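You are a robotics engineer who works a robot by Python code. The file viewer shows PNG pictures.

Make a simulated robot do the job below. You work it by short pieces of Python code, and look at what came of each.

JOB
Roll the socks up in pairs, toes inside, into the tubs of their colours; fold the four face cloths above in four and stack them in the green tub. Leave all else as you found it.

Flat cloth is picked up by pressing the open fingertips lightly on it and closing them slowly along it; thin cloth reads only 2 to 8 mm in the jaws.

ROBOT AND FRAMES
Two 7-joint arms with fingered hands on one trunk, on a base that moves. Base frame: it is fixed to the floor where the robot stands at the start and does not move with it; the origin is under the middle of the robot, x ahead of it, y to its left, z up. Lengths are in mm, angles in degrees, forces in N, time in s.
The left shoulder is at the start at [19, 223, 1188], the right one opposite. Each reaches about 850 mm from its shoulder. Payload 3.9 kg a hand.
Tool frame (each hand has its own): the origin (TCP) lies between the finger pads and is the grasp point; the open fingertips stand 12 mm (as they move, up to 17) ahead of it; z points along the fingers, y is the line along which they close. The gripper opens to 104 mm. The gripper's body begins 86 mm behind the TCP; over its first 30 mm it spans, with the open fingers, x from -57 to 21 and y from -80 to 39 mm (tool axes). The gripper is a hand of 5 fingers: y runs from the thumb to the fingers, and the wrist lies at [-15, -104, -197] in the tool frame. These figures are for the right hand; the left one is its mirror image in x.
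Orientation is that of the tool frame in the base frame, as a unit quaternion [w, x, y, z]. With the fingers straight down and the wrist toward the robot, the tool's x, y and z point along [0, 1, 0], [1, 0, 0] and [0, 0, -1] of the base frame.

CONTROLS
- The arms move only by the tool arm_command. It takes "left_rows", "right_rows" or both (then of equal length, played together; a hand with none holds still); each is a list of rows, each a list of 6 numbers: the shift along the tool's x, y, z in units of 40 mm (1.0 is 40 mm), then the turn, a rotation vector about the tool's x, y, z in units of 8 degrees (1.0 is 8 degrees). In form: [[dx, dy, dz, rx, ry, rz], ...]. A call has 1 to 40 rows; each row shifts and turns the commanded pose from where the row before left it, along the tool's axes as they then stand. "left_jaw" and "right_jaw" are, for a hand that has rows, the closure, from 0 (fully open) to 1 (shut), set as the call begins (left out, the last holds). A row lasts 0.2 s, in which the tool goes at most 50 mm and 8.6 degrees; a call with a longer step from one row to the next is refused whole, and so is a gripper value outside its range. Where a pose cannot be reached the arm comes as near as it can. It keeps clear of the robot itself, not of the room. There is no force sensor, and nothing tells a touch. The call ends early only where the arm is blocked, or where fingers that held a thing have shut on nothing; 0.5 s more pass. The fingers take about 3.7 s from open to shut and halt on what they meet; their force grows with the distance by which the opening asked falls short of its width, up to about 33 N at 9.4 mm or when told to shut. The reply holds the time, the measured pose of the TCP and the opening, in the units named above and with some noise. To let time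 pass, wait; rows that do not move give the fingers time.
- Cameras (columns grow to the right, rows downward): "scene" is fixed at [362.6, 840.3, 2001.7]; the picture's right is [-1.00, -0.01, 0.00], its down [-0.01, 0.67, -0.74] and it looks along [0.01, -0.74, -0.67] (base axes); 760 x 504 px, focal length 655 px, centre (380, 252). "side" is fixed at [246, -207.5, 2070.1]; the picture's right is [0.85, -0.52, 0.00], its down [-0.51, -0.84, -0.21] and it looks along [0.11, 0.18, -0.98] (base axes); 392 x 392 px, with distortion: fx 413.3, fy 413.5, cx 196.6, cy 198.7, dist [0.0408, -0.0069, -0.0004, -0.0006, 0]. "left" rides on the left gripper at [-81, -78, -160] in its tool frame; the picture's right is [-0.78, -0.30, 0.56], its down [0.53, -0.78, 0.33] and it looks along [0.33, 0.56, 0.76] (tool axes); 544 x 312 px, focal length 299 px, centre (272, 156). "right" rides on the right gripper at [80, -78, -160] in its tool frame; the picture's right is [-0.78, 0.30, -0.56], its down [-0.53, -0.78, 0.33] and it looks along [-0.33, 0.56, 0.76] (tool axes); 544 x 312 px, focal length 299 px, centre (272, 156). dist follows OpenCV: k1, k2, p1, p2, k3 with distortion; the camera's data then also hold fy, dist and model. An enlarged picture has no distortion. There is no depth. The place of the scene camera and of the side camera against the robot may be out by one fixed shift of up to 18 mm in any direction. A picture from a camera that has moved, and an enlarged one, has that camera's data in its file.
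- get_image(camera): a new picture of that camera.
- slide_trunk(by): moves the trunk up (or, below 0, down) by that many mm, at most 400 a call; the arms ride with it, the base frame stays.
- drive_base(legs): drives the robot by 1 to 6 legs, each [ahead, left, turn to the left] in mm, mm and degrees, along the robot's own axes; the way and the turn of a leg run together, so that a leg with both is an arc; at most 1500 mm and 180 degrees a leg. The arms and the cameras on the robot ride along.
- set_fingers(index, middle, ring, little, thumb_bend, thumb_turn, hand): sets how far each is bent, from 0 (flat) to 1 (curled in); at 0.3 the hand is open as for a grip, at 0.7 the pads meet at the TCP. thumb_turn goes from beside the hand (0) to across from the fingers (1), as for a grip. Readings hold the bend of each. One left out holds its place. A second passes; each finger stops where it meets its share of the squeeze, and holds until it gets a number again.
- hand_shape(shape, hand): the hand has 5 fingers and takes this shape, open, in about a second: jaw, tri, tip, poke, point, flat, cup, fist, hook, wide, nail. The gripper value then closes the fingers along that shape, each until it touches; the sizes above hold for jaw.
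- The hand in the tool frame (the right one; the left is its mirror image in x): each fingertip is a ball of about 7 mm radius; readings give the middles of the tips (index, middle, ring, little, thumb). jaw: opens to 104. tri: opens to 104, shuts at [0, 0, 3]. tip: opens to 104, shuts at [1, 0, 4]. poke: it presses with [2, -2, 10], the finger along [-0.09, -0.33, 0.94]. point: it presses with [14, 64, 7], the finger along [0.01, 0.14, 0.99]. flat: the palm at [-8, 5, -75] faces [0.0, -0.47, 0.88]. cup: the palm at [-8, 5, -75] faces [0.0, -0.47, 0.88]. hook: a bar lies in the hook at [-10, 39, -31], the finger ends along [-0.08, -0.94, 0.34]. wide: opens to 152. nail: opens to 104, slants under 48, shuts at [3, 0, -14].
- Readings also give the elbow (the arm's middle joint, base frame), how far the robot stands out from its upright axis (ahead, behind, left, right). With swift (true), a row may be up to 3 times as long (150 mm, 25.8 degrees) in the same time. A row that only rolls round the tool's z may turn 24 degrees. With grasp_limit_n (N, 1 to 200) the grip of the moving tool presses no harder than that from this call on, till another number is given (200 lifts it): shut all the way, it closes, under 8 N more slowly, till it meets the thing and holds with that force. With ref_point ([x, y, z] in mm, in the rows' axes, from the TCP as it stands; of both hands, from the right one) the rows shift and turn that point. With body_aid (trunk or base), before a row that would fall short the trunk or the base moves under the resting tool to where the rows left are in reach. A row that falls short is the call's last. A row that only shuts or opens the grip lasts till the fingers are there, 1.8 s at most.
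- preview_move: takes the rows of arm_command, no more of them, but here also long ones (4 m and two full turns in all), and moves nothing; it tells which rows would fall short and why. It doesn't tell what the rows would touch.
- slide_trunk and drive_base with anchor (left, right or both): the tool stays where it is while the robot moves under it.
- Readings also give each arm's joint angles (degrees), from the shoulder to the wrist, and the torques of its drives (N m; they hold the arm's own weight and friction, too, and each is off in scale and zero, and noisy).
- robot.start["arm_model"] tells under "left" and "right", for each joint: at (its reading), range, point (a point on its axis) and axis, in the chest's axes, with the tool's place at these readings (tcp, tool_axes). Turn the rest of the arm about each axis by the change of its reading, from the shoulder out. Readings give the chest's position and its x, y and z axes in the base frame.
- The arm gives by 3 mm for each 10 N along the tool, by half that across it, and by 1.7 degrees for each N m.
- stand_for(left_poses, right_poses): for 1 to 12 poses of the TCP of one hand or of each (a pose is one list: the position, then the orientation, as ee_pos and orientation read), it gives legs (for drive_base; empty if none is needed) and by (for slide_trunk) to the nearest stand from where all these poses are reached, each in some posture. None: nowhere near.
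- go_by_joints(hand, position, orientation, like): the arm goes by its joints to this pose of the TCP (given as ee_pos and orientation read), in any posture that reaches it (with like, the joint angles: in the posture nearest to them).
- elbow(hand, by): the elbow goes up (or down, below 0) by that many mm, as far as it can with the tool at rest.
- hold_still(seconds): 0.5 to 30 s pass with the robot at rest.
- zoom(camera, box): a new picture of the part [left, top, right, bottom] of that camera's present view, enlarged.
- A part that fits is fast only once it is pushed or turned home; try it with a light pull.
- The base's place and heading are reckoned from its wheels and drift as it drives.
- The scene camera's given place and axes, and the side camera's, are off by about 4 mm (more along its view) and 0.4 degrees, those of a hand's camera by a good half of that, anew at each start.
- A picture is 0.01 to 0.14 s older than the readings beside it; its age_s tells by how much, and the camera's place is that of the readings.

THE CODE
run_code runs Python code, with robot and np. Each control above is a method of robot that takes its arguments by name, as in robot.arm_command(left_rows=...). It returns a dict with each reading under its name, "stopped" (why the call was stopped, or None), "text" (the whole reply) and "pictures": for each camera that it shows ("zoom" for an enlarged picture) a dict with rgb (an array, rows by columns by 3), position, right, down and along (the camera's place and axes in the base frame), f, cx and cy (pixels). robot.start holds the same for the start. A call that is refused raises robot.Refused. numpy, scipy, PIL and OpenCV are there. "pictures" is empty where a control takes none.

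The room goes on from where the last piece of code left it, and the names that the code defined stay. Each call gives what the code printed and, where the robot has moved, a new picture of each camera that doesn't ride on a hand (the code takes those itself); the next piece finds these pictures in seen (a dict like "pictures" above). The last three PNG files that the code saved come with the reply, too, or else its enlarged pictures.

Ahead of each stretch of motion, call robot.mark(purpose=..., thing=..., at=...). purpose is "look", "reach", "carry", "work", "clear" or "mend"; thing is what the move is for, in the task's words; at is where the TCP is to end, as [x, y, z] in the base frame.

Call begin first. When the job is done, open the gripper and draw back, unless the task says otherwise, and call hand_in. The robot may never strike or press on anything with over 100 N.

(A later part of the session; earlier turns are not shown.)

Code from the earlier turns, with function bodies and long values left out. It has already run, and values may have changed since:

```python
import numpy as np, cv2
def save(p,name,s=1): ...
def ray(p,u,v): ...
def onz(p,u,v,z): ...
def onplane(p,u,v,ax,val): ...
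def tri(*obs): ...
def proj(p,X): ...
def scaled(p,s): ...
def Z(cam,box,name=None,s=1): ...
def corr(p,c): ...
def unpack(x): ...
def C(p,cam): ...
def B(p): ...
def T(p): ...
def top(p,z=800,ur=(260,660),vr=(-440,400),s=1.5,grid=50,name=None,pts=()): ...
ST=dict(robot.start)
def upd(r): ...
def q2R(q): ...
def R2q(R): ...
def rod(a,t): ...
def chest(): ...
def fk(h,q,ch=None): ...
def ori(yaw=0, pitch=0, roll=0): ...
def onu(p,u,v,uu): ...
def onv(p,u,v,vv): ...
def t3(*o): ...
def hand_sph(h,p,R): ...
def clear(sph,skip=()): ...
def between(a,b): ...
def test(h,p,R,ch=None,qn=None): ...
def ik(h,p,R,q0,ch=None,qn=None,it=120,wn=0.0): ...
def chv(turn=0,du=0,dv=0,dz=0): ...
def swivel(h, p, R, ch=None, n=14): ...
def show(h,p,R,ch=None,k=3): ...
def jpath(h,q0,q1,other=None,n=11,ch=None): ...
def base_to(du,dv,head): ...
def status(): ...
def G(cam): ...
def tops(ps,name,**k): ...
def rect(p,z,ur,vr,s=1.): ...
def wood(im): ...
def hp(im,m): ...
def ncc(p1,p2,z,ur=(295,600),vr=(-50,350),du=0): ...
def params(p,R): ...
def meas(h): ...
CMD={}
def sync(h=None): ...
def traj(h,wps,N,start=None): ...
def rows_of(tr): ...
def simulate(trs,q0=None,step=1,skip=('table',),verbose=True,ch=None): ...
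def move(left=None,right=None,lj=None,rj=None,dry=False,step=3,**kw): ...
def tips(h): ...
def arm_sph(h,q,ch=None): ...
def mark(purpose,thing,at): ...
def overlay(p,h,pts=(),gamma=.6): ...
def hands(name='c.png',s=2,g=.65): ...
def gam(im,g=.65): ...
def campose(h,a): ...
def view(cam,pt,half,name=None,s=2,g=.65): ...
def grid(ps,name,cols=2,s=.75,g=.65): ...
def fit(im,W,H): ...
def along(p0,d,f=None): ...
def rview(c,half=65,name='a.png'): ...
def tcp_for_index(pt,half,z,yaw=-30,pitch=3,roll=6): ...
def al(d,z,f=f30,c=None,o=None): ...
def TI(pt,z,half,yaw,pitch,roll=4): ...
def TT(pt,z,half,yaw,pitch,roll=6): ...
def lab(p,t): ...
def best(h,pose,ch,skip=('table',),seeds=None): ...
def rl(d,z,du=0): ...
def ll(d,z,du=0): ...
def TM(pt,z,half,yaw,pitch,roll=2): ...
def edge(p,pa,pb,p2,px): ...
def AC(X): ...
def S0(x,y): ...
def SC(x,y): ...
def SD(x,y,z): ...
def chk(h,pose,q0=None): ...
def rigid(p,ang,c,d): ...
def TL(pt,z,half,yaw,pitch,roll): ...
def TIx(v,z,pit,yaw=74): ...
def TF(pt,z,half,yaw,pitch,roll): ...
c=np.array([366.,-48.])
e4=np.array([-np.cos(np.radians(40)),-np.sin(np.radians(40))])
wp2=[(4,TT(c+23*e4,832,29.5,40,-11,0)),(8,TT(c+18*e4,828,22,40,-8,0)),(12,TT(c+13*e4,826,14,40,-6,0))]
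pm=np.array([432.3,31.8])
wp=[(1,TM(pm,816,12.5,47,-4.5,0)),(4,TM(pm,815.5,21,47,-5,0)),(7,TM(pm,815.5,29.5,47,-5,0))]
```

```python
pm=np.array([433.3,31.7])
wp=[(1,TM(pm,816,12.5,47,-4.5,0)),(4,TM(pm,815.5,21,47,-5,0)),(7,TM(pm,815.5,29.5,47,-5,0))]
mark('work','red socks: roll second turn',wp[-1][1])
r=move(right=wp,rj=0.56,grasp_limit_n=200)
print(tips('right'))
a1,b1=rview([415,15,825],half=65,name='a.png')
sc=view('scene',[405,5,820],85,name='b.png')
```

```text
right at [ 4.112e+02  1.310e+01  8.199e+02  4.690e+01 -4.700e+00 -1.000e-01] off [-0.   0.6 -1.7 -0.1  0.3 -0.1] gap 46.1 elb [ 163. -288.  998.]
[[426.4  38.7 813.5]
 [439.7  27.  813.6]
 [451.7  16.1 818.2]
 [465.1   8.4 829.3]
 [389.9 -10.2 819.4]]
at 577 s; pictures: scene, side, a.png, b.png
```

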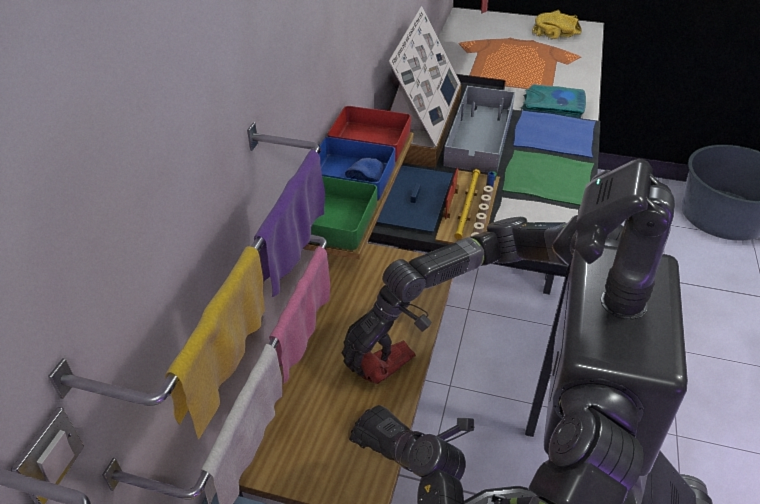

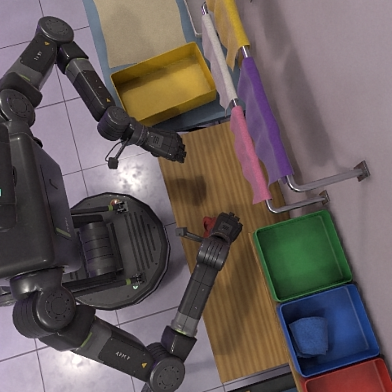

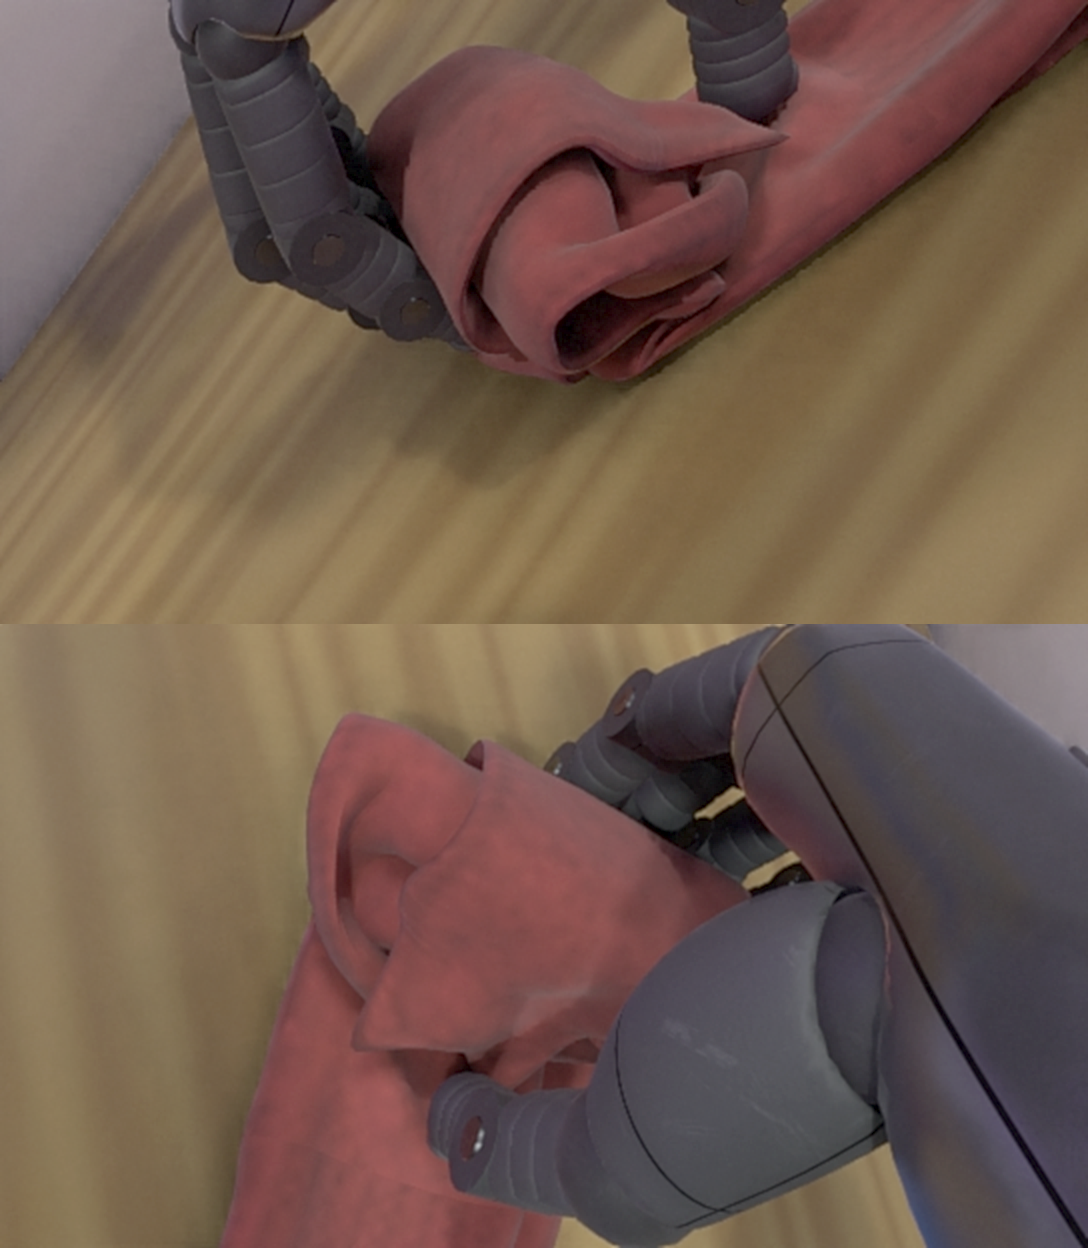

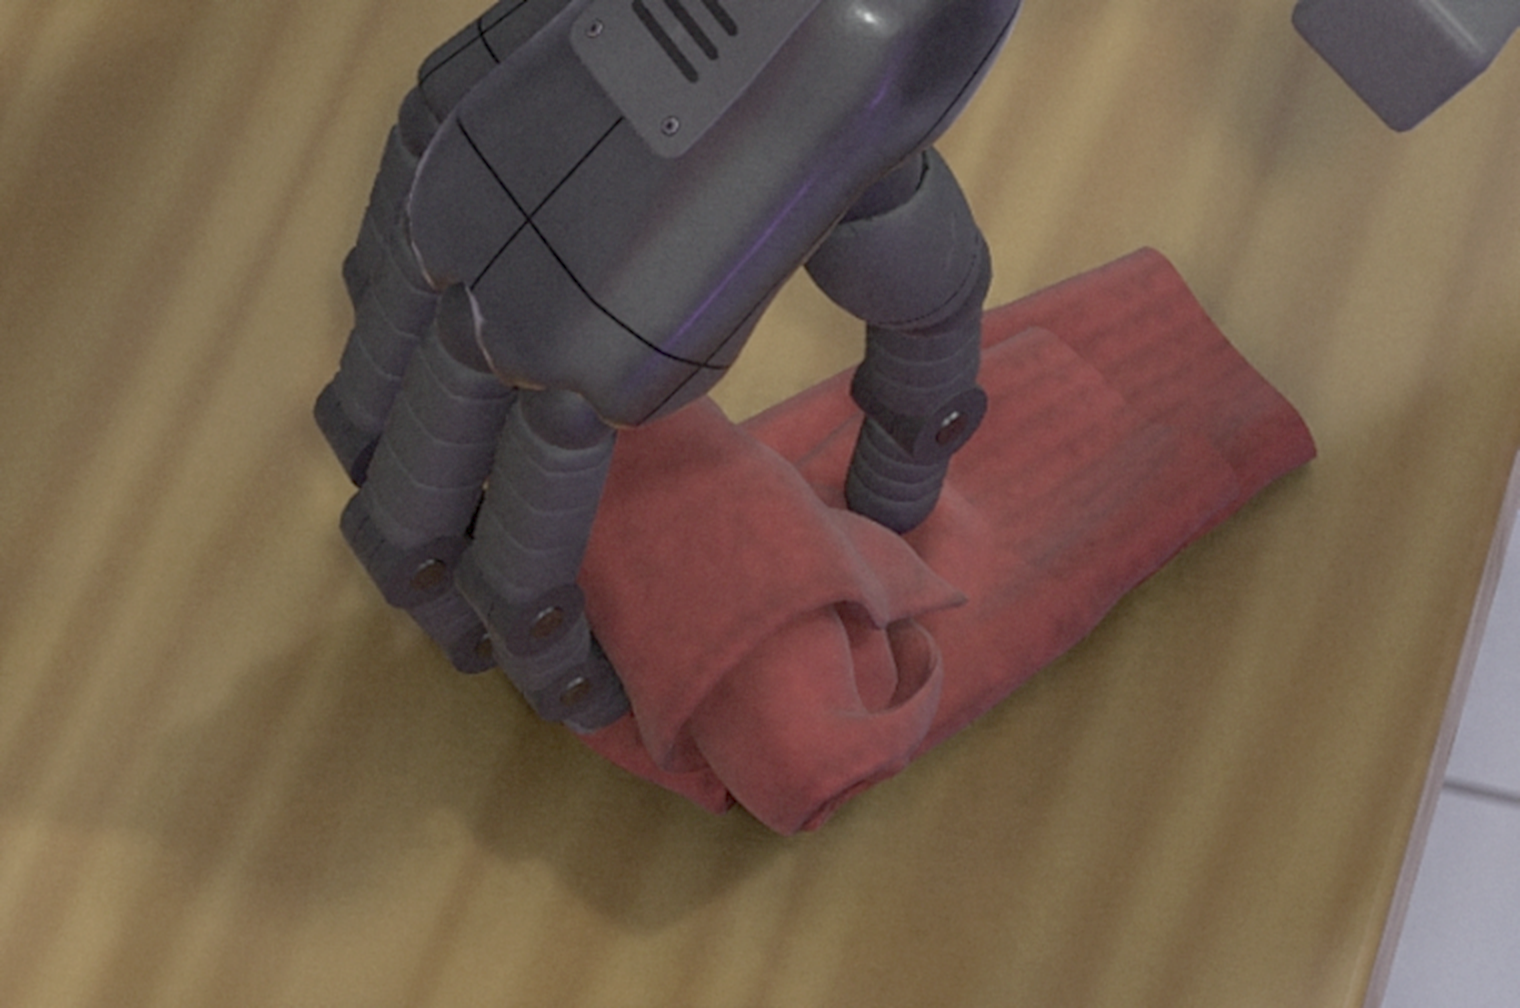

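```python
print('A near tip',t3((sc,966,600),(b1,355,1048-624),(a1,788,137)))
print('bump near',t3((sc,845,603),(a1,580,148)))
print('bulge near',t3((sc,668,768),(a1,475,345),(b1,483,742-624)))
print('B crease',t3((a1,722,285),(b1,318,930-624)))
print('lower fold near',t3((sc,725,810),(a1,570,380)))
e7=np.array([-np.cos(np.radians(47)),-np.sin(np.radians(47))])
for z in (810,815,820): print(z,'toe mid',T(onz(b1,470,1055-624,z)).round(),((T(onz(b1,470,1055-624,z))[:2]-pm)@e7).round())
pm=np.array([433.3,32.2])
wp=[(2,TM(pm,818.5,28,47,-13,0)),(5,TM(pm+2*e7,821.5,22.5,47,-13,0)),(8,TM(pm+4*e7,824.5,17,47,-11,0)),(12,TM(pm+7*e7,827.5,10,47,-8,0))]
simulate({'right':traj('right',wp,12)},step=2)
```

```text
A near tip (array([370.,   8., 819.]), [4.2, 2.3, 2.2])
bump near (array([379.,  42., 852.]), [2.0, 2.0])
bulge near (array([408.,  59., 825.]), [4.9, 2.3, 4.9])
B crease (array([375.,  30., 808.]), [1.1, 1.1])
lower fold near (array([397.,  55., 808.]), [2.3, 2.3])
810 toe mid [398.  -4. 810.] 50.0
815 toe mid [396.  -3. 815.] 51.0
820 toe mid [393.  -2. 820.] 52.0
 0 r [ 42  41 -55 106  53 -66   5] e0 [(52, 'shelf', 'wrist'), (67, 'tubs', 'wrist')] | (169, 'fm', 'kn')
 2 r [ 48  36 -57 102  55 -75   6] e0 [(25, 'shelf', 'wrist'), (40, 'tubs', 'wrist')] | (163, 'fm', 'kn')
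 4 r [ 48  36 -57 102  55 -76   6] e0 [(23, 'shelf', 'wrist'), (39, 'tubs', 'wrist')] | (162, 'fm', 'kn')
 6 r [ 48  36 -57 102  55 -75   6] e0 [(23, 'shelf', 'wrist'), (38, 'tubs', 'wrist')] | (160, 'fm', 'kn')
 8 r [ 48  36 -57 103  54 -74   6] e0 [(25, 'shelf', 'wrist'), (40, 'tubs', 'wrist')] | (160, 'fm', 'kn')
10 r [ 47  37 -56 103  54 -72   6] e0 [(29, 'shelf', 'wrist'), (43, 'tubs', 'wrist')] | (159, 'fm', 'kn')
12 r [ 46  37 -56 104  54 -71   6] e0 [(31, 'shelf', 'wrist'), (46, 'tubs', 'wrist')] | (159, 'fm', 'kn')
at 577 s; pictures: none, as the robot has not moved
```

```python
mark('mend','red socks: gather the core, toe tucked',wp[-1][1])
r=move(right=wp,rj=0.95,grasp_limit_n=5)
print(tips('right'))
a1,b1=rview([415,15,828],half=60,name='a.png')
sc=view('scene',[410,10,825],75,name='b.png')
```

```text
right at [419.8  23.2 830.7  46.9  -7.8   0. ] off [-0.2  0.9 -1.7 -0.1  0.2  0. ] gap 3.4 elb [ 183. -272. 1001.]
[[421.2  33.8 824.8]
 [433.3  21.5 825.3]
 [442.2   6.6 830.1]
 [455.3  -1.7 841.5]
 [411.5  14.3 829.6]]
at 580 s; pictures: scene, side, a.png, b.png
```

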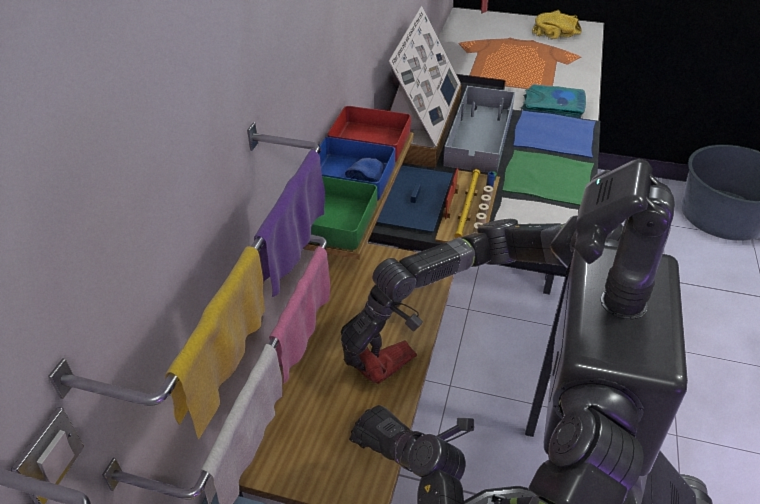

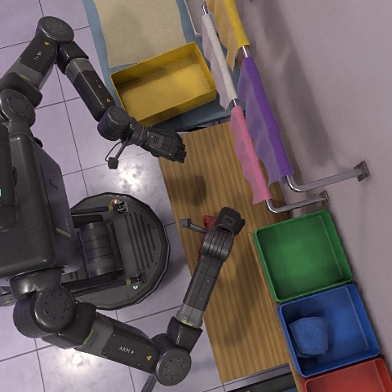

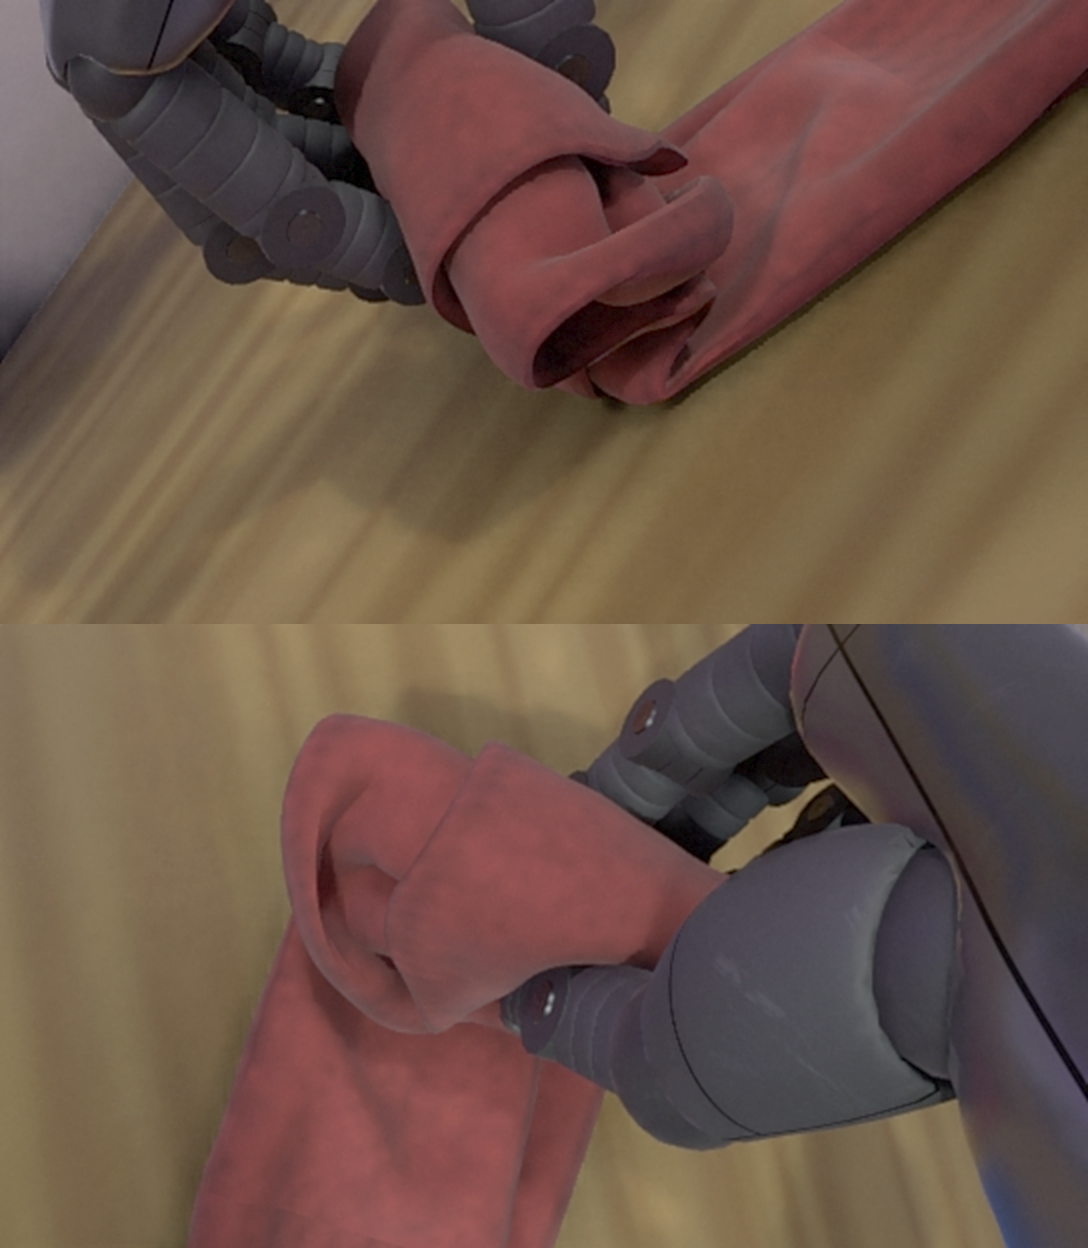

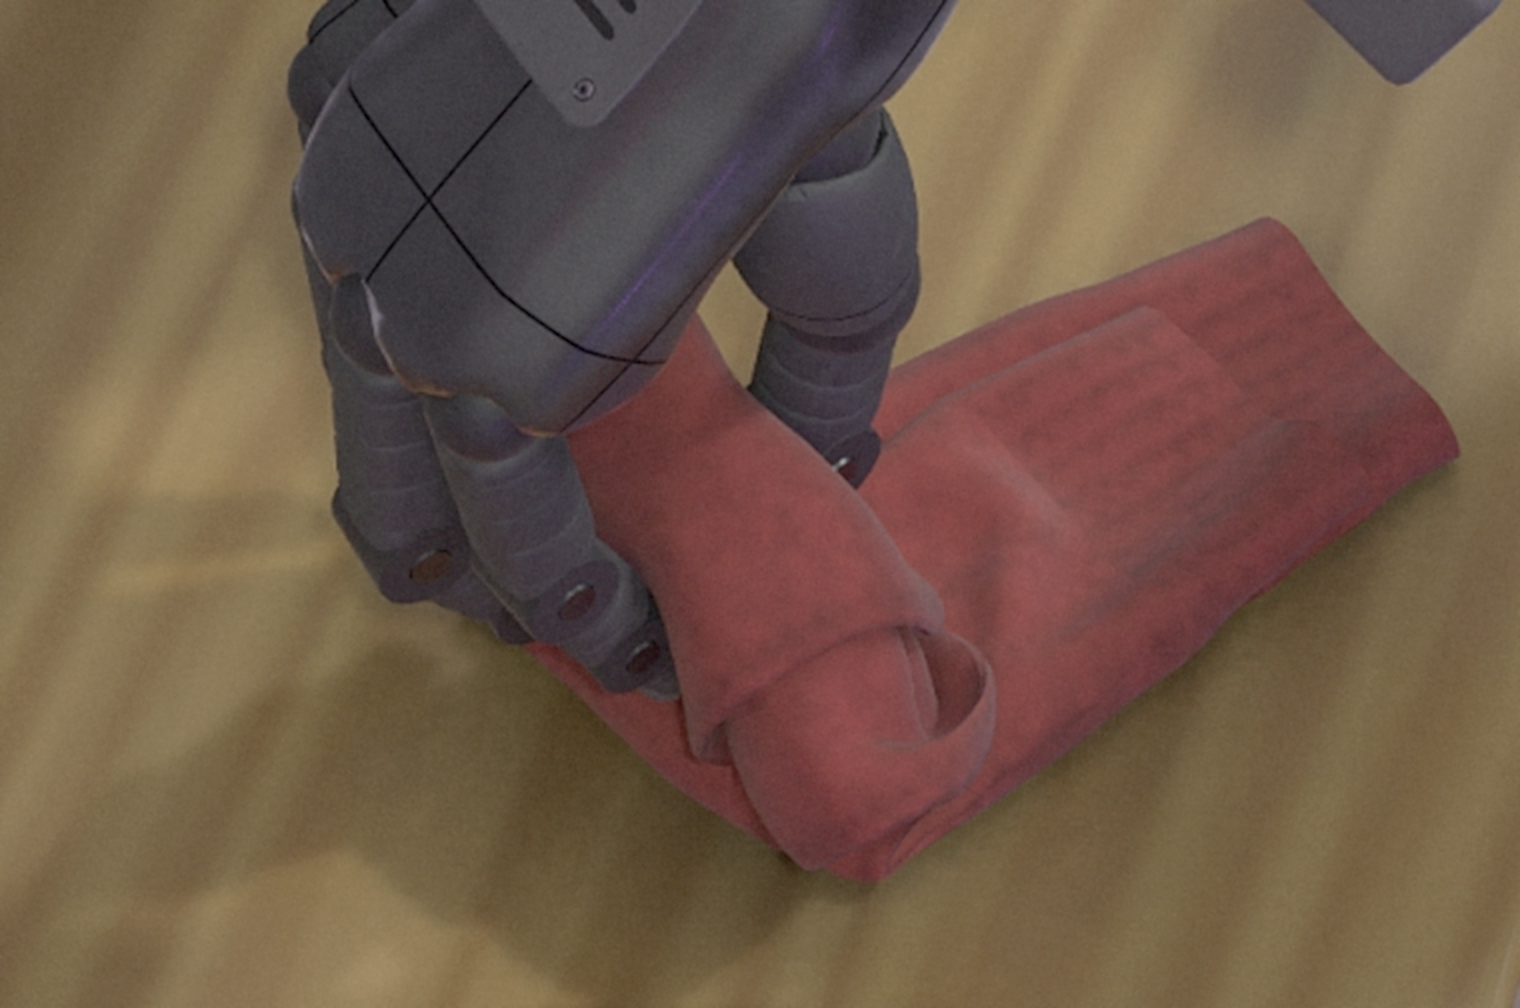

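```python
wp=[(3,[424,27,845,47,6,0]),(8,[434,38,862,47,34,0])]
simulate({'right':traj('right',wp,8)},step=2)
mark('work','red socks: roll second turn',wp[-1][1])
r=move(right=wp)
print(tips('right'),ST['right_joint angles'])
a1,b1=rview([425,28,838],half=70,name='a.png')
sc=view('scene',[415,20,835],85,name='b.png')
```

```text
0 r [ 46  37 -56 104  54 -71   6] e0 [(31, 'shelf', 'wrist'), (46, 'tubs', 'wrist')] | (159, 'fm', 'kn')
 2 r [ 42  41 -53 108  53 -62   5] e0 [(49, 'shelf', 'wrist'), (63, 'tubs', 'wrist')] | (159, 'fm', 'kn')
 4 r [ 35  45 -50 111  51 -48   4] e0 [(76, 'shelf', 'wrist'), (80, 'lowcloth', 'palm')] | (162, 'fm', 'kn')
 6 r [ 27  47 -47 112  51 -29  -1] e0 [(80, 'lowcloth', 'kn'), (104, 'shelf', 'heel')] | (161, 'fm', 'fm')
 8 r [ 25  48 -47 110  53 -18  -5] e0 [(81, 'lowcloth', 'kn'), (115, 'shelf', 'heel')] | (161, 'fm', 'fm')
right at [433.8  37.7 861.2  46.9  34.3  -0. ] off [-0.2 -0.3 -0.8 -0.1  0.3 -0. ] gap 3.1 elb [  90. -324.  985.]
[[436.5  49.6 862.7]
 [447.8  36.7 862.4]
 [455.6  20.2 862.5]
 [463.1   5.6 873.3]
 [428.1  31.6 852.3]] [25.5, 48.7, -48.3, 110.3, 51.5, -17.5, -2.4]
at 583 s; pictures: scene, side, a.png, b.png
```

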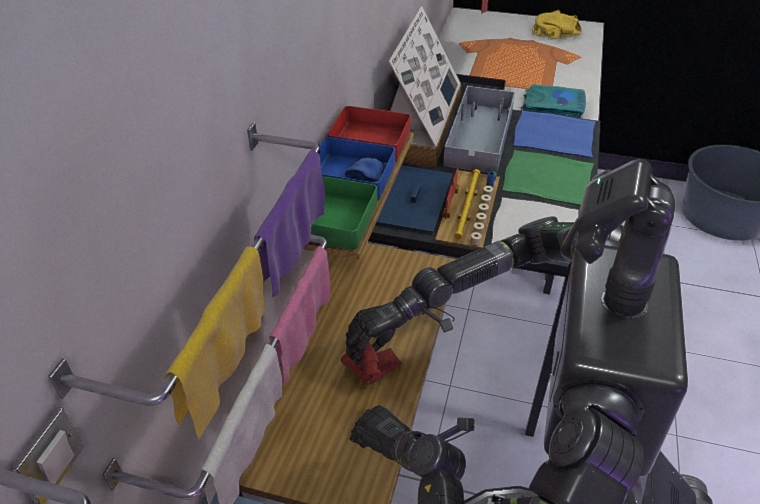

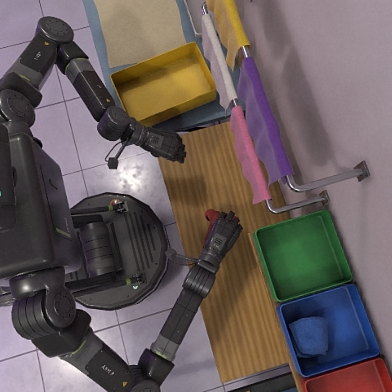

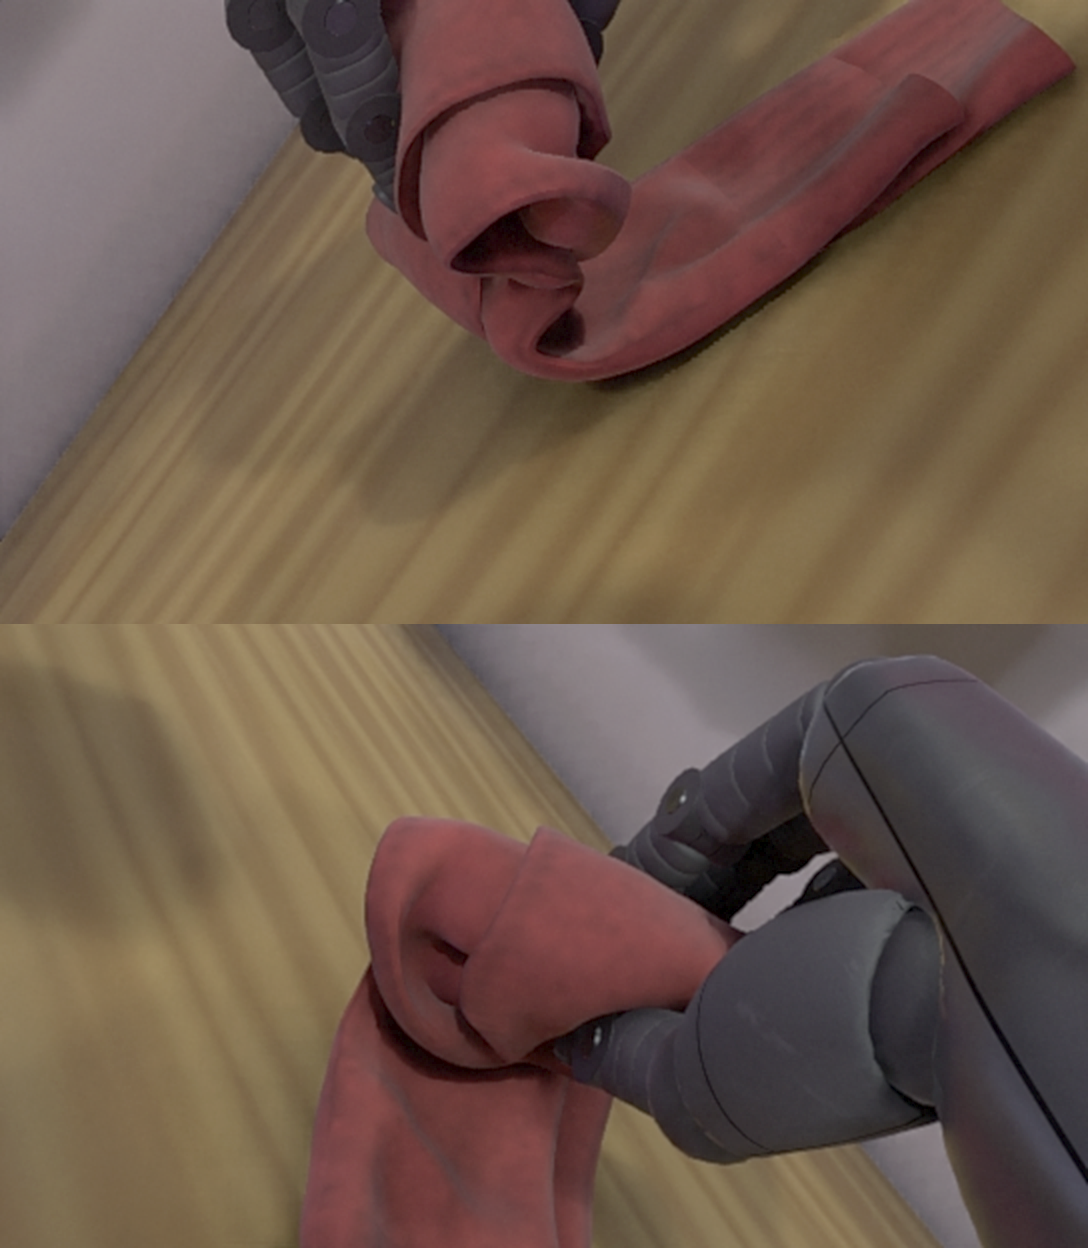

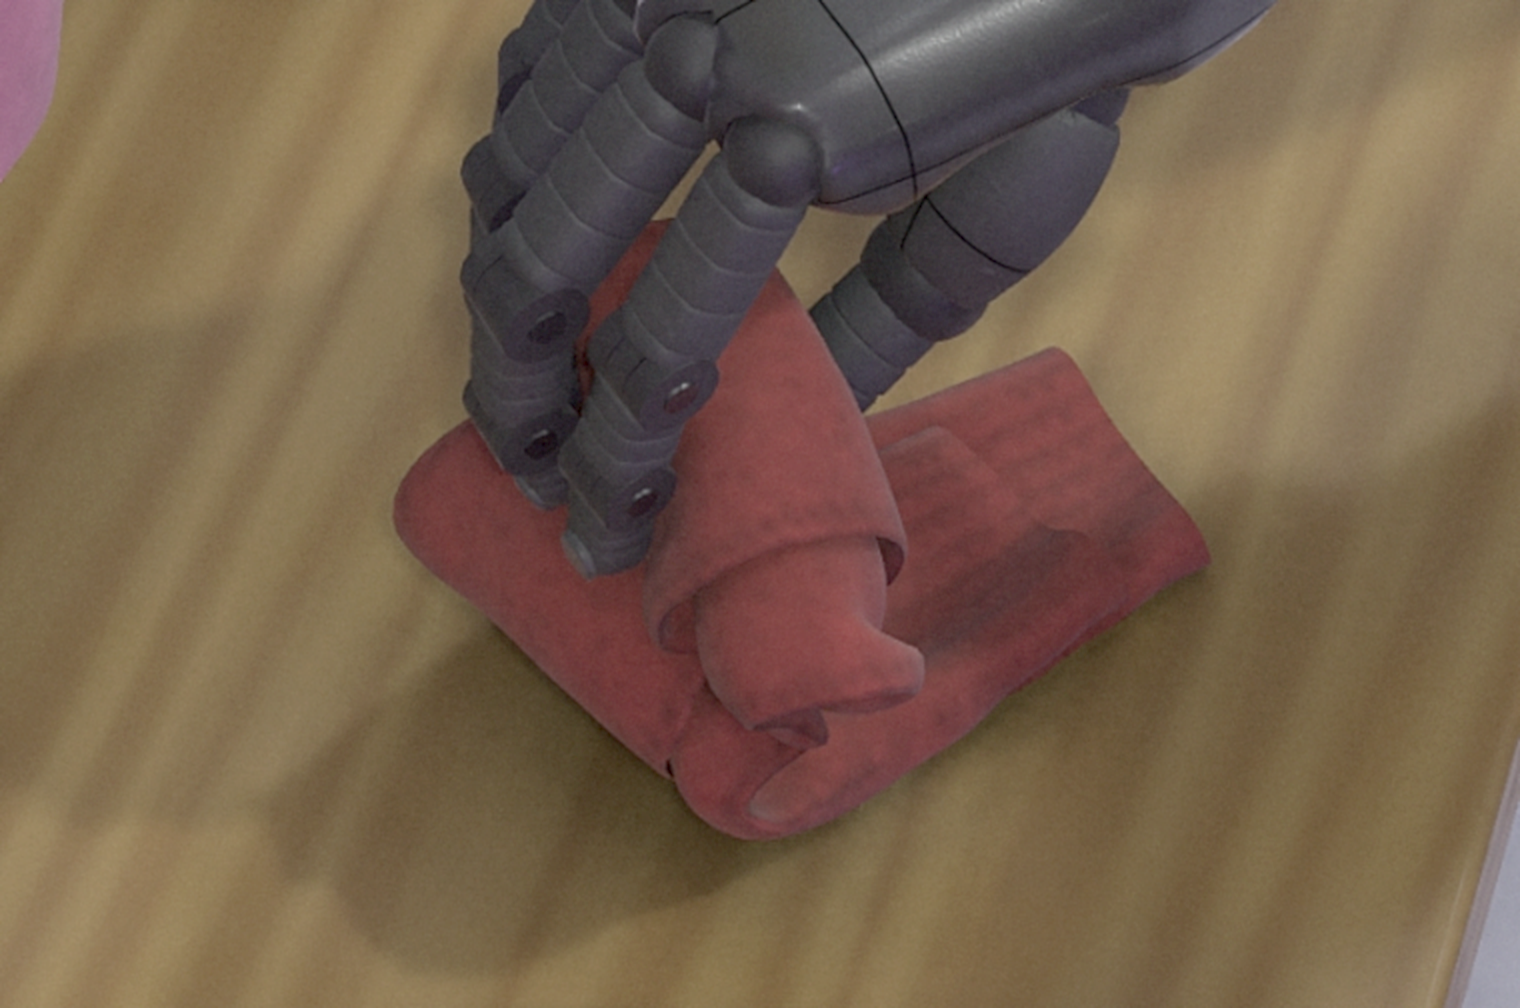

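```python
for nm,p in dict(Bfar=(940,428),Bnear=(1088,535),Afar=(1058,350),Anear=(1210,562)).items(): print(nm,T(onz(sc,*p,805)).round())
print('loop far',t3((sc,397,510),(a1,368,225)),'loop near',t3((sc,672,770),(a1,483,330)))
print(tips('left'))
def pair(lp,rp):
    ql=chk('left',lp);qr=chk('right',rp)
    print('  between',between(arm_sph('left',ql,None),arm_sph('right',qr,None)))
for ly,lpit,lr in((-66,45,10),(-55,45,10),(-66,35,10),(-80,45,10)):
    pair(TT([385,-5],810,13,ly,lpit,lr),[440,45,865,47,0,0])
```

```text
Bfar [399. -28. 805.]
Bnear [368. -12. 805.]
Afar [383. -51. 805.]
Anear [346. -12. 805.]
loop far (array([473.,  38., 842.]), [3.1, 3.1]) loop near (array([414.,  73., 837.]), [3.2, 3.2])
[[355.3 236.3 895.9]
 [331.  259.7 938.9]
 [334.1 276.8 944.9]
 [337.3 287.4 952.5]
 [335.3 252.1 886.3]]
[387. -12. 821. -66.  45.  10.] [ 31  18 -70  94 -20  -9  47] e0 [(5, 'tray', 'fore'), (29, 'ltable', 'fore'), (136, 'lowcloth', 'lit')]
[440  45 865  47   0   0] [ 47  37 -54 105  54 -66   7] e0 [(24, 'shelf', 'wrist'), (35, 'tubs', 'wrist'), (38, 'lowcloth', 'palm')]
  between (-4, 'lit', 'thm')
[389. -11. 821. -55.  45.  10.] [ 24  15 -67  96 -36 -21  56] e0 [(28, 'ltable', 'fore'), (41, 'tray', 'fore'), (138, 'lowcloth', 'lit')]
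[440  45 865  47   0   0] [ 47  37 -54 105  54 -66   7] e0 [(24, 'shelf', 'wrist'), (35, 'tubs', 'wrist'), (38, 'lowcloth', 'palm')]
  between (-5, 'fm', 'thm')
[388. -13. 820. -66.  35.  10.] [ 41  19 -79  97  -2 -22  39] e0 [(-5, 'tray', 'fore'), (53, 'ltable', 'elb'), (135, 'lowcloth', 'kn')]
[440  45 865  47   0   0] [ 47  37 -54 105  54 -66   7] e0 [(24, 'shelf', 'wrist'), (35, 'tubs', 'wrist'), (38, 'lowcloth', 'palm')]
  between (-7, 'kn', 'thm')
[386. -12. 821. -80.  45.  10.] [ 45  21 -82  87   0   6  39] e0 [(-5, 'tray', 'fore'), (58, 'ltable', 'fore'), (136, 'lowcloth', 'lit')]
[440  45 865  47   0   0] [ 47  37 -54 105  54 -66   7] e0 [(24, 'shelf', 'wrist'), (35, 'tubs', 'wrist'), (38, 'lowcloth', 'palm')]
  between (-1, 'lit', 'thm')
at 583 s; pictures: none, as the robot has not moved
```

```python
def qchk(h,pose):
    q=np.array(ST[h+'_joint angles'],float);a=np.array(CMD[h],float)
    for t in np.linspace(0,1,5)[1:]:
        x=a+(np.array(pose,float)-a)*t
        q,e=ik(h,B(x[:3]),ori(*x[3:]),q,None,it=30)
    s=arm_sph(h,q,None)
    return q,e,s,clear(s,('table',))
res=[]
for (ur,vr,yr) in ((434,38,47),(440,90,40),(440,120,30),(445,130,15),(440,130,45)):
    qr,er,sr,cr=qchk('right',[ur,vr,865,yr,5,0])
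    d=np.array([np.cos(np.radians(yr)),np.sin(np.radians(yr))]);pin=np.array([ur,vr])-90*d
    for ly in (-45,-60,-75,-90):
        for lpit in (15,30,45):
            lp=TT(pin,809,13,ly,lpit,10);ql,el,sl,cl=qchk('left',lp);b=between(sl,sr)
            res.append((min(cl[0][0],cr[0][0],b[0]+25),(ur,vr,yr),ly,lpit,round(er),round(el),cl[0],cr[0],b))
res.sort(key=lambda x:-x[0])
for x in res[:14]: print(x)
```

```text
(19, (434, 38, 47), -60, 45, 0, 0, (25, 'ltable', 'fore'), (43, 'shelf', 'wrist'), (-6, 'lit', 'thm'))
(18, (440, 120, 30), -45, 30, 0, 0, (26, 'tray', 'fore'), (54, 'lowcloth', 'palm'), (-7, 'kn', 'thm'))
(18, (445, 130, 15), -45, 30, 0, 0, (28, 'tray', 'fore'), (59, 'lowcloth', 'palm'), (-7, 'lit', 'thm'))
(17, (445, 130, 15), -45, 45, 0, 0, (40, 'ltable', 'fore'), (59, 'lowcloth', 'palm'), (-8, 'fm', 'thm'))
(17, (440, 130, 45), -60, 45, 0, 0, (17, 'tray', 'fore'), (45, 'lowcloth', 'palm'), (-7, 'lit', 'thm'))
(15, (440, 90, 40), -60, 45, 0, 0, (26, 'ltable', 'fore'), (48, 'lowcloth', 'palm'), (-10, 'lit', 'thm'))
(13, (440, 90, 40), -45, 30, 0, 0, (14, 'tray', 'fore'), (48, 'lowcloth', 'palm'), (-12, 'kn', 'thm'))
(13, (440, 120, 30), -75, 15, 0, 0, (61, 'tray', 'elb'), (54, 'lowcloth', 'palm'), (-12, 'kn', 'thm'))
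(13, (445, 130, 15), -90, 15, 0, 0, (92, 'tray', 'fore'), (59, 'lowcloth', 'palm'), (-12, 'kn', 'thm'))
(13, (440, 130, 45), -60, 15, 0, 0, (21, 'tray', 'elb'), (45, 'lowcloth', 'palm'), (-12, 'kn', 'thm'))
(12, (440, 90, 40), -90, 45, 0, 0, (12, 'tray', 'fore'), (48, 'lowcloth', 'palm'), (-12, 'kn', 'thm'))
(11, (434, 38, 47), -45, 45, 0, 0, (38, 'ltable', 'elb'), (43, 'shelf', 'wrist'), (-14, 'lit', 'thm'))
(11, (434, 38, 47), -90, 45, 0, 0, (24, 'tray', 'fore'), (43, 'shelf', 'wrist'), (-14, 'kn', 'thm'))
(11, (440, 90, 40), -60, 15, 0, 0, (12, 'tray', 'elb'), (48, 'lowcloth', 'palm'), (-14, 'kn', 'thm'))
at 583 s; pictures: none, as the robot has not moved
```

```python
res=[]
for rp in ([438,62,872,45,8,0],[438,62,872,45,8,12],[440,80,872,38,10,12],[440,100,872,35,12,12]):
    qr,er,sr,cr=qchk('right',rp)
    d=np.array([np.cos(np.radians(rp[3])),np.sin(np.radians(rp[3]))]);nn=np.array([-d[1],d[0]]);pin=np.array(rp[:2])-88*d+10*nn
    for ly in (-45,-55,-65):
        for lpit in (35,42,48):
          for lr in (0,12):
            lp=TT(pin,809,13,ly,lpit,lr);ql,el,sl,cl=qchk('left',lp);b=between(sl,sr)
            res.append((min(cl[0][0],cr[0][0],b[0]+25),rp,ly,lpit,lr,round(er),round(el),cl[0],cr[0],b,ql.round().astype(int)))
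res.sort(key=lambda x:-x[0])
for x in res[:12]: print(x)
```

```text
(23, [438, 62, 872, 45, 8, 0], -45, 42, 0, 0, 0, (32, 'ltable', 'fore'), (45, 'lowcloth', 'palm'), (-2, 'fm', 'thm'), array([ 24,  17, -68, 101, -30, -27,  59]))
(23, [438, 62, 872, 45, 8, 12], -45, 48, 12, 0, 0, (50, 'ltable', 'fore'), (24, 'shelf', 'wrist'), (-2, 'fm', 'thm'), array([ 17,  13, -68,  99, -58, -33,  70]))
(22, [440, 80, 872, 38, 10, 12], -45, 48, 12, 0, 0, (52, 'ltable', 'fore'), (42, 'shelf', 'wrist'), (-3, 'fm', 'thm'), array([ 16,  17, -66, 103, -58, -32,  70]))
(21, [438, 62, 872, 45, 8, 0], -55, 48, 0, 0, 0, (24, 'ltable', 'fore'), (45, 'lowcloth', 'palm'), (-4, 'fm', 'thm'), array([ 23,  19, -63,  97, -28,  -8,  56]))
(21, [438, 62, 872, 45, 8, 12], -45, 42, 0, 0, 0, (32, 'ltable', 'fore'), (24, 'shelf', 'wrist'), (-4, 'fm', 'thm'), array([ 24,  17, -68, 101, -30, -27,  59]))
(21, [438, 62, 872, 45, 8, 12], -45, 48, 0, 0, 0, (40, 'ltable', 'fore'), (24, 'shelf', 'wrist'), (-4, 'fm', 'thm'), array([ 17,  15, -61,  99, -45, -18,  65]))
(21, [440, 80, 872, 38, 10, 12], -45, 48, 0, 0, 0, (37, 'ltable', 'fore'), (42, 'shelf', 'wrist'), (-4, 'fm', 'thm'), array([ 15,  19, -60, 102, -44, -17,  66]))
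(21, [440, 100, 872, 35, 12, 12], -45, 48, 12, 0, 0, (49, 'ltable', 'fore'), (53, 'lowcloth', 'palm'), (-4, 'fm', 'thm'), array([ 14,  21, -64, 105, -58, -30,  71]))
(20, [438, 62, 872, 45, 8, 0], -45, 48, 0, 0, 0, (40, 'ltable', 'fore'), (45, 'lowcloth', 'palm'), (-5, 'fm', 'thm'), array([ 17,  15, -61,  99, -45, -18,  65]))
(20, [438, 62, 872, 45, 8, 12], -55, 48, 0, 0, 0, (24, 'ltable', 'fore'), (24, 'shelf', 'wrist'), (-5, 'fm', 'thm'), array([ 23,  19, -63,  97, -28,  -8,  56]))
(20, [440, 80, 872, 38, 10, 12], -55, 48, 12, 0, 0, (37, 'ltable', 'fore'), (42, 'shelf', 'wrist'), (-5, 'fm', 'thm'), array([ 16,  20, -61, 102, -49, -17,  62]))
(20, [440, 100, 872, 35, 12, 12], -45, 48, 0, 0, 0, (35, 'ltable', 'fore'), (53, 'lowcloth', 'palm'), (-5, 'fm', 'thm'), array([ 13,  23, -58, 105, -44, -15,  66]))
at 583 s; pictures: none, as the robot has not moved
```

```python
wl=[(6,[322,125,882,-40,34,9]),(11,[325,48,858,-45,44,12]),(14,[346,12,846,-45,47,12])]
wr=[(5,[436,42,870,47,12,4])]
trs=move(left=wl,right=wr,dry=True,step=2)
```

```text
max step 27.2 6.6
 0 l [ 35  58 -65 138   6 -53  52] e0 [(95, 'tray', 'flange'), (109, 'lowcloth', 'lit')] | r [ 26  49 -49 110  52 -18  -3] e0 [(81, 'lowcloth', 'kn'), (115, 'shelf', 'heel')] | (160, 'fm', 'fm')
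 2 l [ 33  53 -66 139   0 -56  53] e0 [(95, 'tray', 'fore'), (117, 'lowcloth', 'lit')] | r [ 31  48 -49 111  54 -29   0] e0 [(72, 'lowcloth', 'kn'), (95, 'shelf', 'heel')] | (142, 'fm', 'fm')
 4 l [ 29  43 -70 137 -13 -59  53] e0 [(77, 'tray', 'elb'), (97, 'ltable', 'elb')] | r [ 40  45 -52 109  58 -46   3] e0 [(58, 'shelf', 'wrist'), (59, 'lowcloth', 'palm')] | (107, 'fm', 'kn')
 6 l [ 26  35 -72 133 -24 -58  53] e0 [(68, 'tray', 'elb'), (72, 'ltable', 'elb')] | r [ 42  44 -52 108  58 -49   4] e0 [(50, 'shelf', 'wrist'), (55, 'lowcloth', 'palm')] | (89, 'fm', 'kn')
 8 l [ 23  30 -74 127 -33 -54  55] e0 [(63, 'ltable', 'elb'), (68, 'tray', 'fore')] | r [ 42  44 -52 108  58 -49   4] e0 [(50, 'shelf', 'wrist'), (55, 'lowcloth', 'palm')] | (72, 'fm', 'thb')
10 l [ 21  26 -75 121 -41 -48  58] e0 [(60, 'ltable', 'elb'), (72, 'tray', 'fore')] | r [ 42  44 -52 108  58 -49   4] e0 [(50, 'shelf', 'wrist'), (55, 'lowcloth', 'palm')] | (56, 'fm', 'thb')
12 l [ 20  21 -74 114 -48 -45  62] e0 [(57, 'ltable', 'elb'), (76, 'tray', 'fore')] | r [ 42  44 -52 108  58 -49   4] e0 [(50, 'shelf', 'wrist'), (55, 'lowcloth', 'palm')] | (40, 'fm', 'thb')
14 l [ 20  17 -74 108 -52 -42  66] e0 [(50, 'ltable', 'fore'), (72, 'tray', 'fore')] | r [ 42  44 -52 108  58 -49   4] e0 [(50, 'shelf', 'wrist'), (55, 'lowcloth', 'palm')] | (20, 'fm', 'thb')
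every row is in reach
left fingertips at the last pose, as now bent (base frame): [[343.0, -90.0, 852.0], [317.0, -48.0, 877.0], [325.0, -31.0, 881.0], [329.0, -20.0, 886.0], [334.0, -73.0, 833.0]]
right fingertips at the last pose, as now bent (base frame): [[436.0, -64.0, 867.0], [444.0, -79.0, 866.0], [448.0, -97.0, 867.0], [456.0, -110.0, 879.0], [422.0, -80.0, 863.0]]
at 583 s; pictures: scene, side
```

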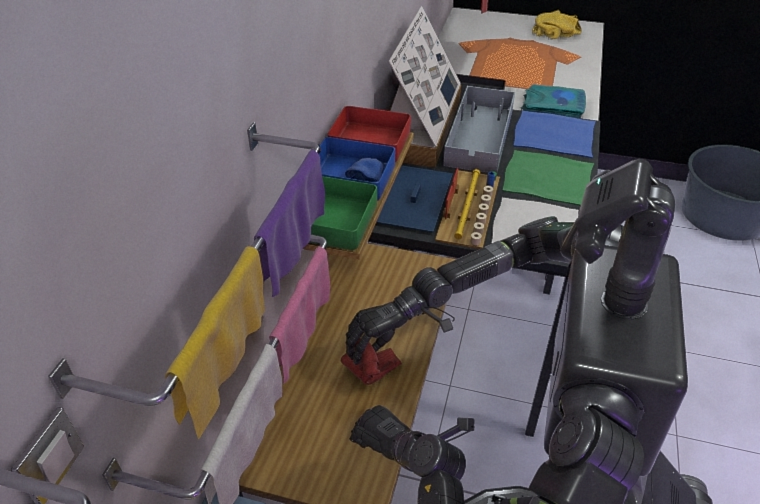

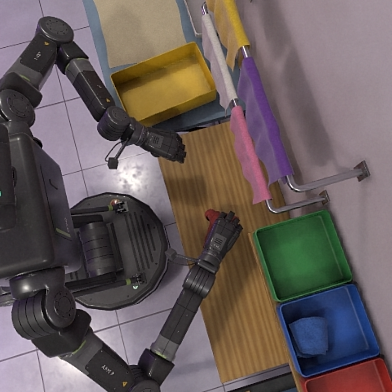

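```python
mark('mend','red socks: pin the cuffs to pull the pleat out',wl[-1][1])
r=move(left=wl,right=wr)
print(tips('left'),tips('right'));status()
a1,b1=rview([395,0,835],half=80,name='a.png')
sc=view('scene',[385,10,840],120,name='b.png')
```

```text
left at [346.1  12.7 845.  -44.8  46.8  11.8] off [ 0.1  0.7 -1.   0.2 -0.2 -0.2] gap 11.8 elb [ 97. 439. 889.]
right at [435.6  41.6 869.1  46.8  12.3   4.1] off [-0.4 -0.4 -0.9 -0.2  0.3  0.1] gap 2.9 elb [ 153. -302. 1004.]
[[354.2   4.3 851.3]
 [318.9  37.7 876.4]
 [321.7  55.5 880. ]
 [323.3  67.3 886.2]
 [341.5  18.7 832.1]] [[436.9  52.1 866.4]
 [449.3  40.7 866.1]
 [457.8  24.7 867.6]
 [469.   12.9 878.5]
 [427.9  33.7 863.9]]
left tcp [346.1  12.7 845. ] gap 11.8 q [ 21  18 -74 108 -52 -42  66] elb [ 97. 439. 889.] [(19, 'table', 'thm'), (49, 'ltable', 'fore'), (70, 'tray', 'fore')]
right tcp [435.6  41.6 869.1] gap 2.9 q [ 41  44 -52 109  58 -49   4] elb [ 153. -302. 1004.] [(51, 'shelf', 'wrist'), (56, 'lowcloth', 'palm'), (65, 'tubs', 'wrist')]
t 586.7 base [-31.3 136.6] -15.6 chest z 1188.5 stopped None
at 587 s; pictures: scene, side, a.png, b.png
```

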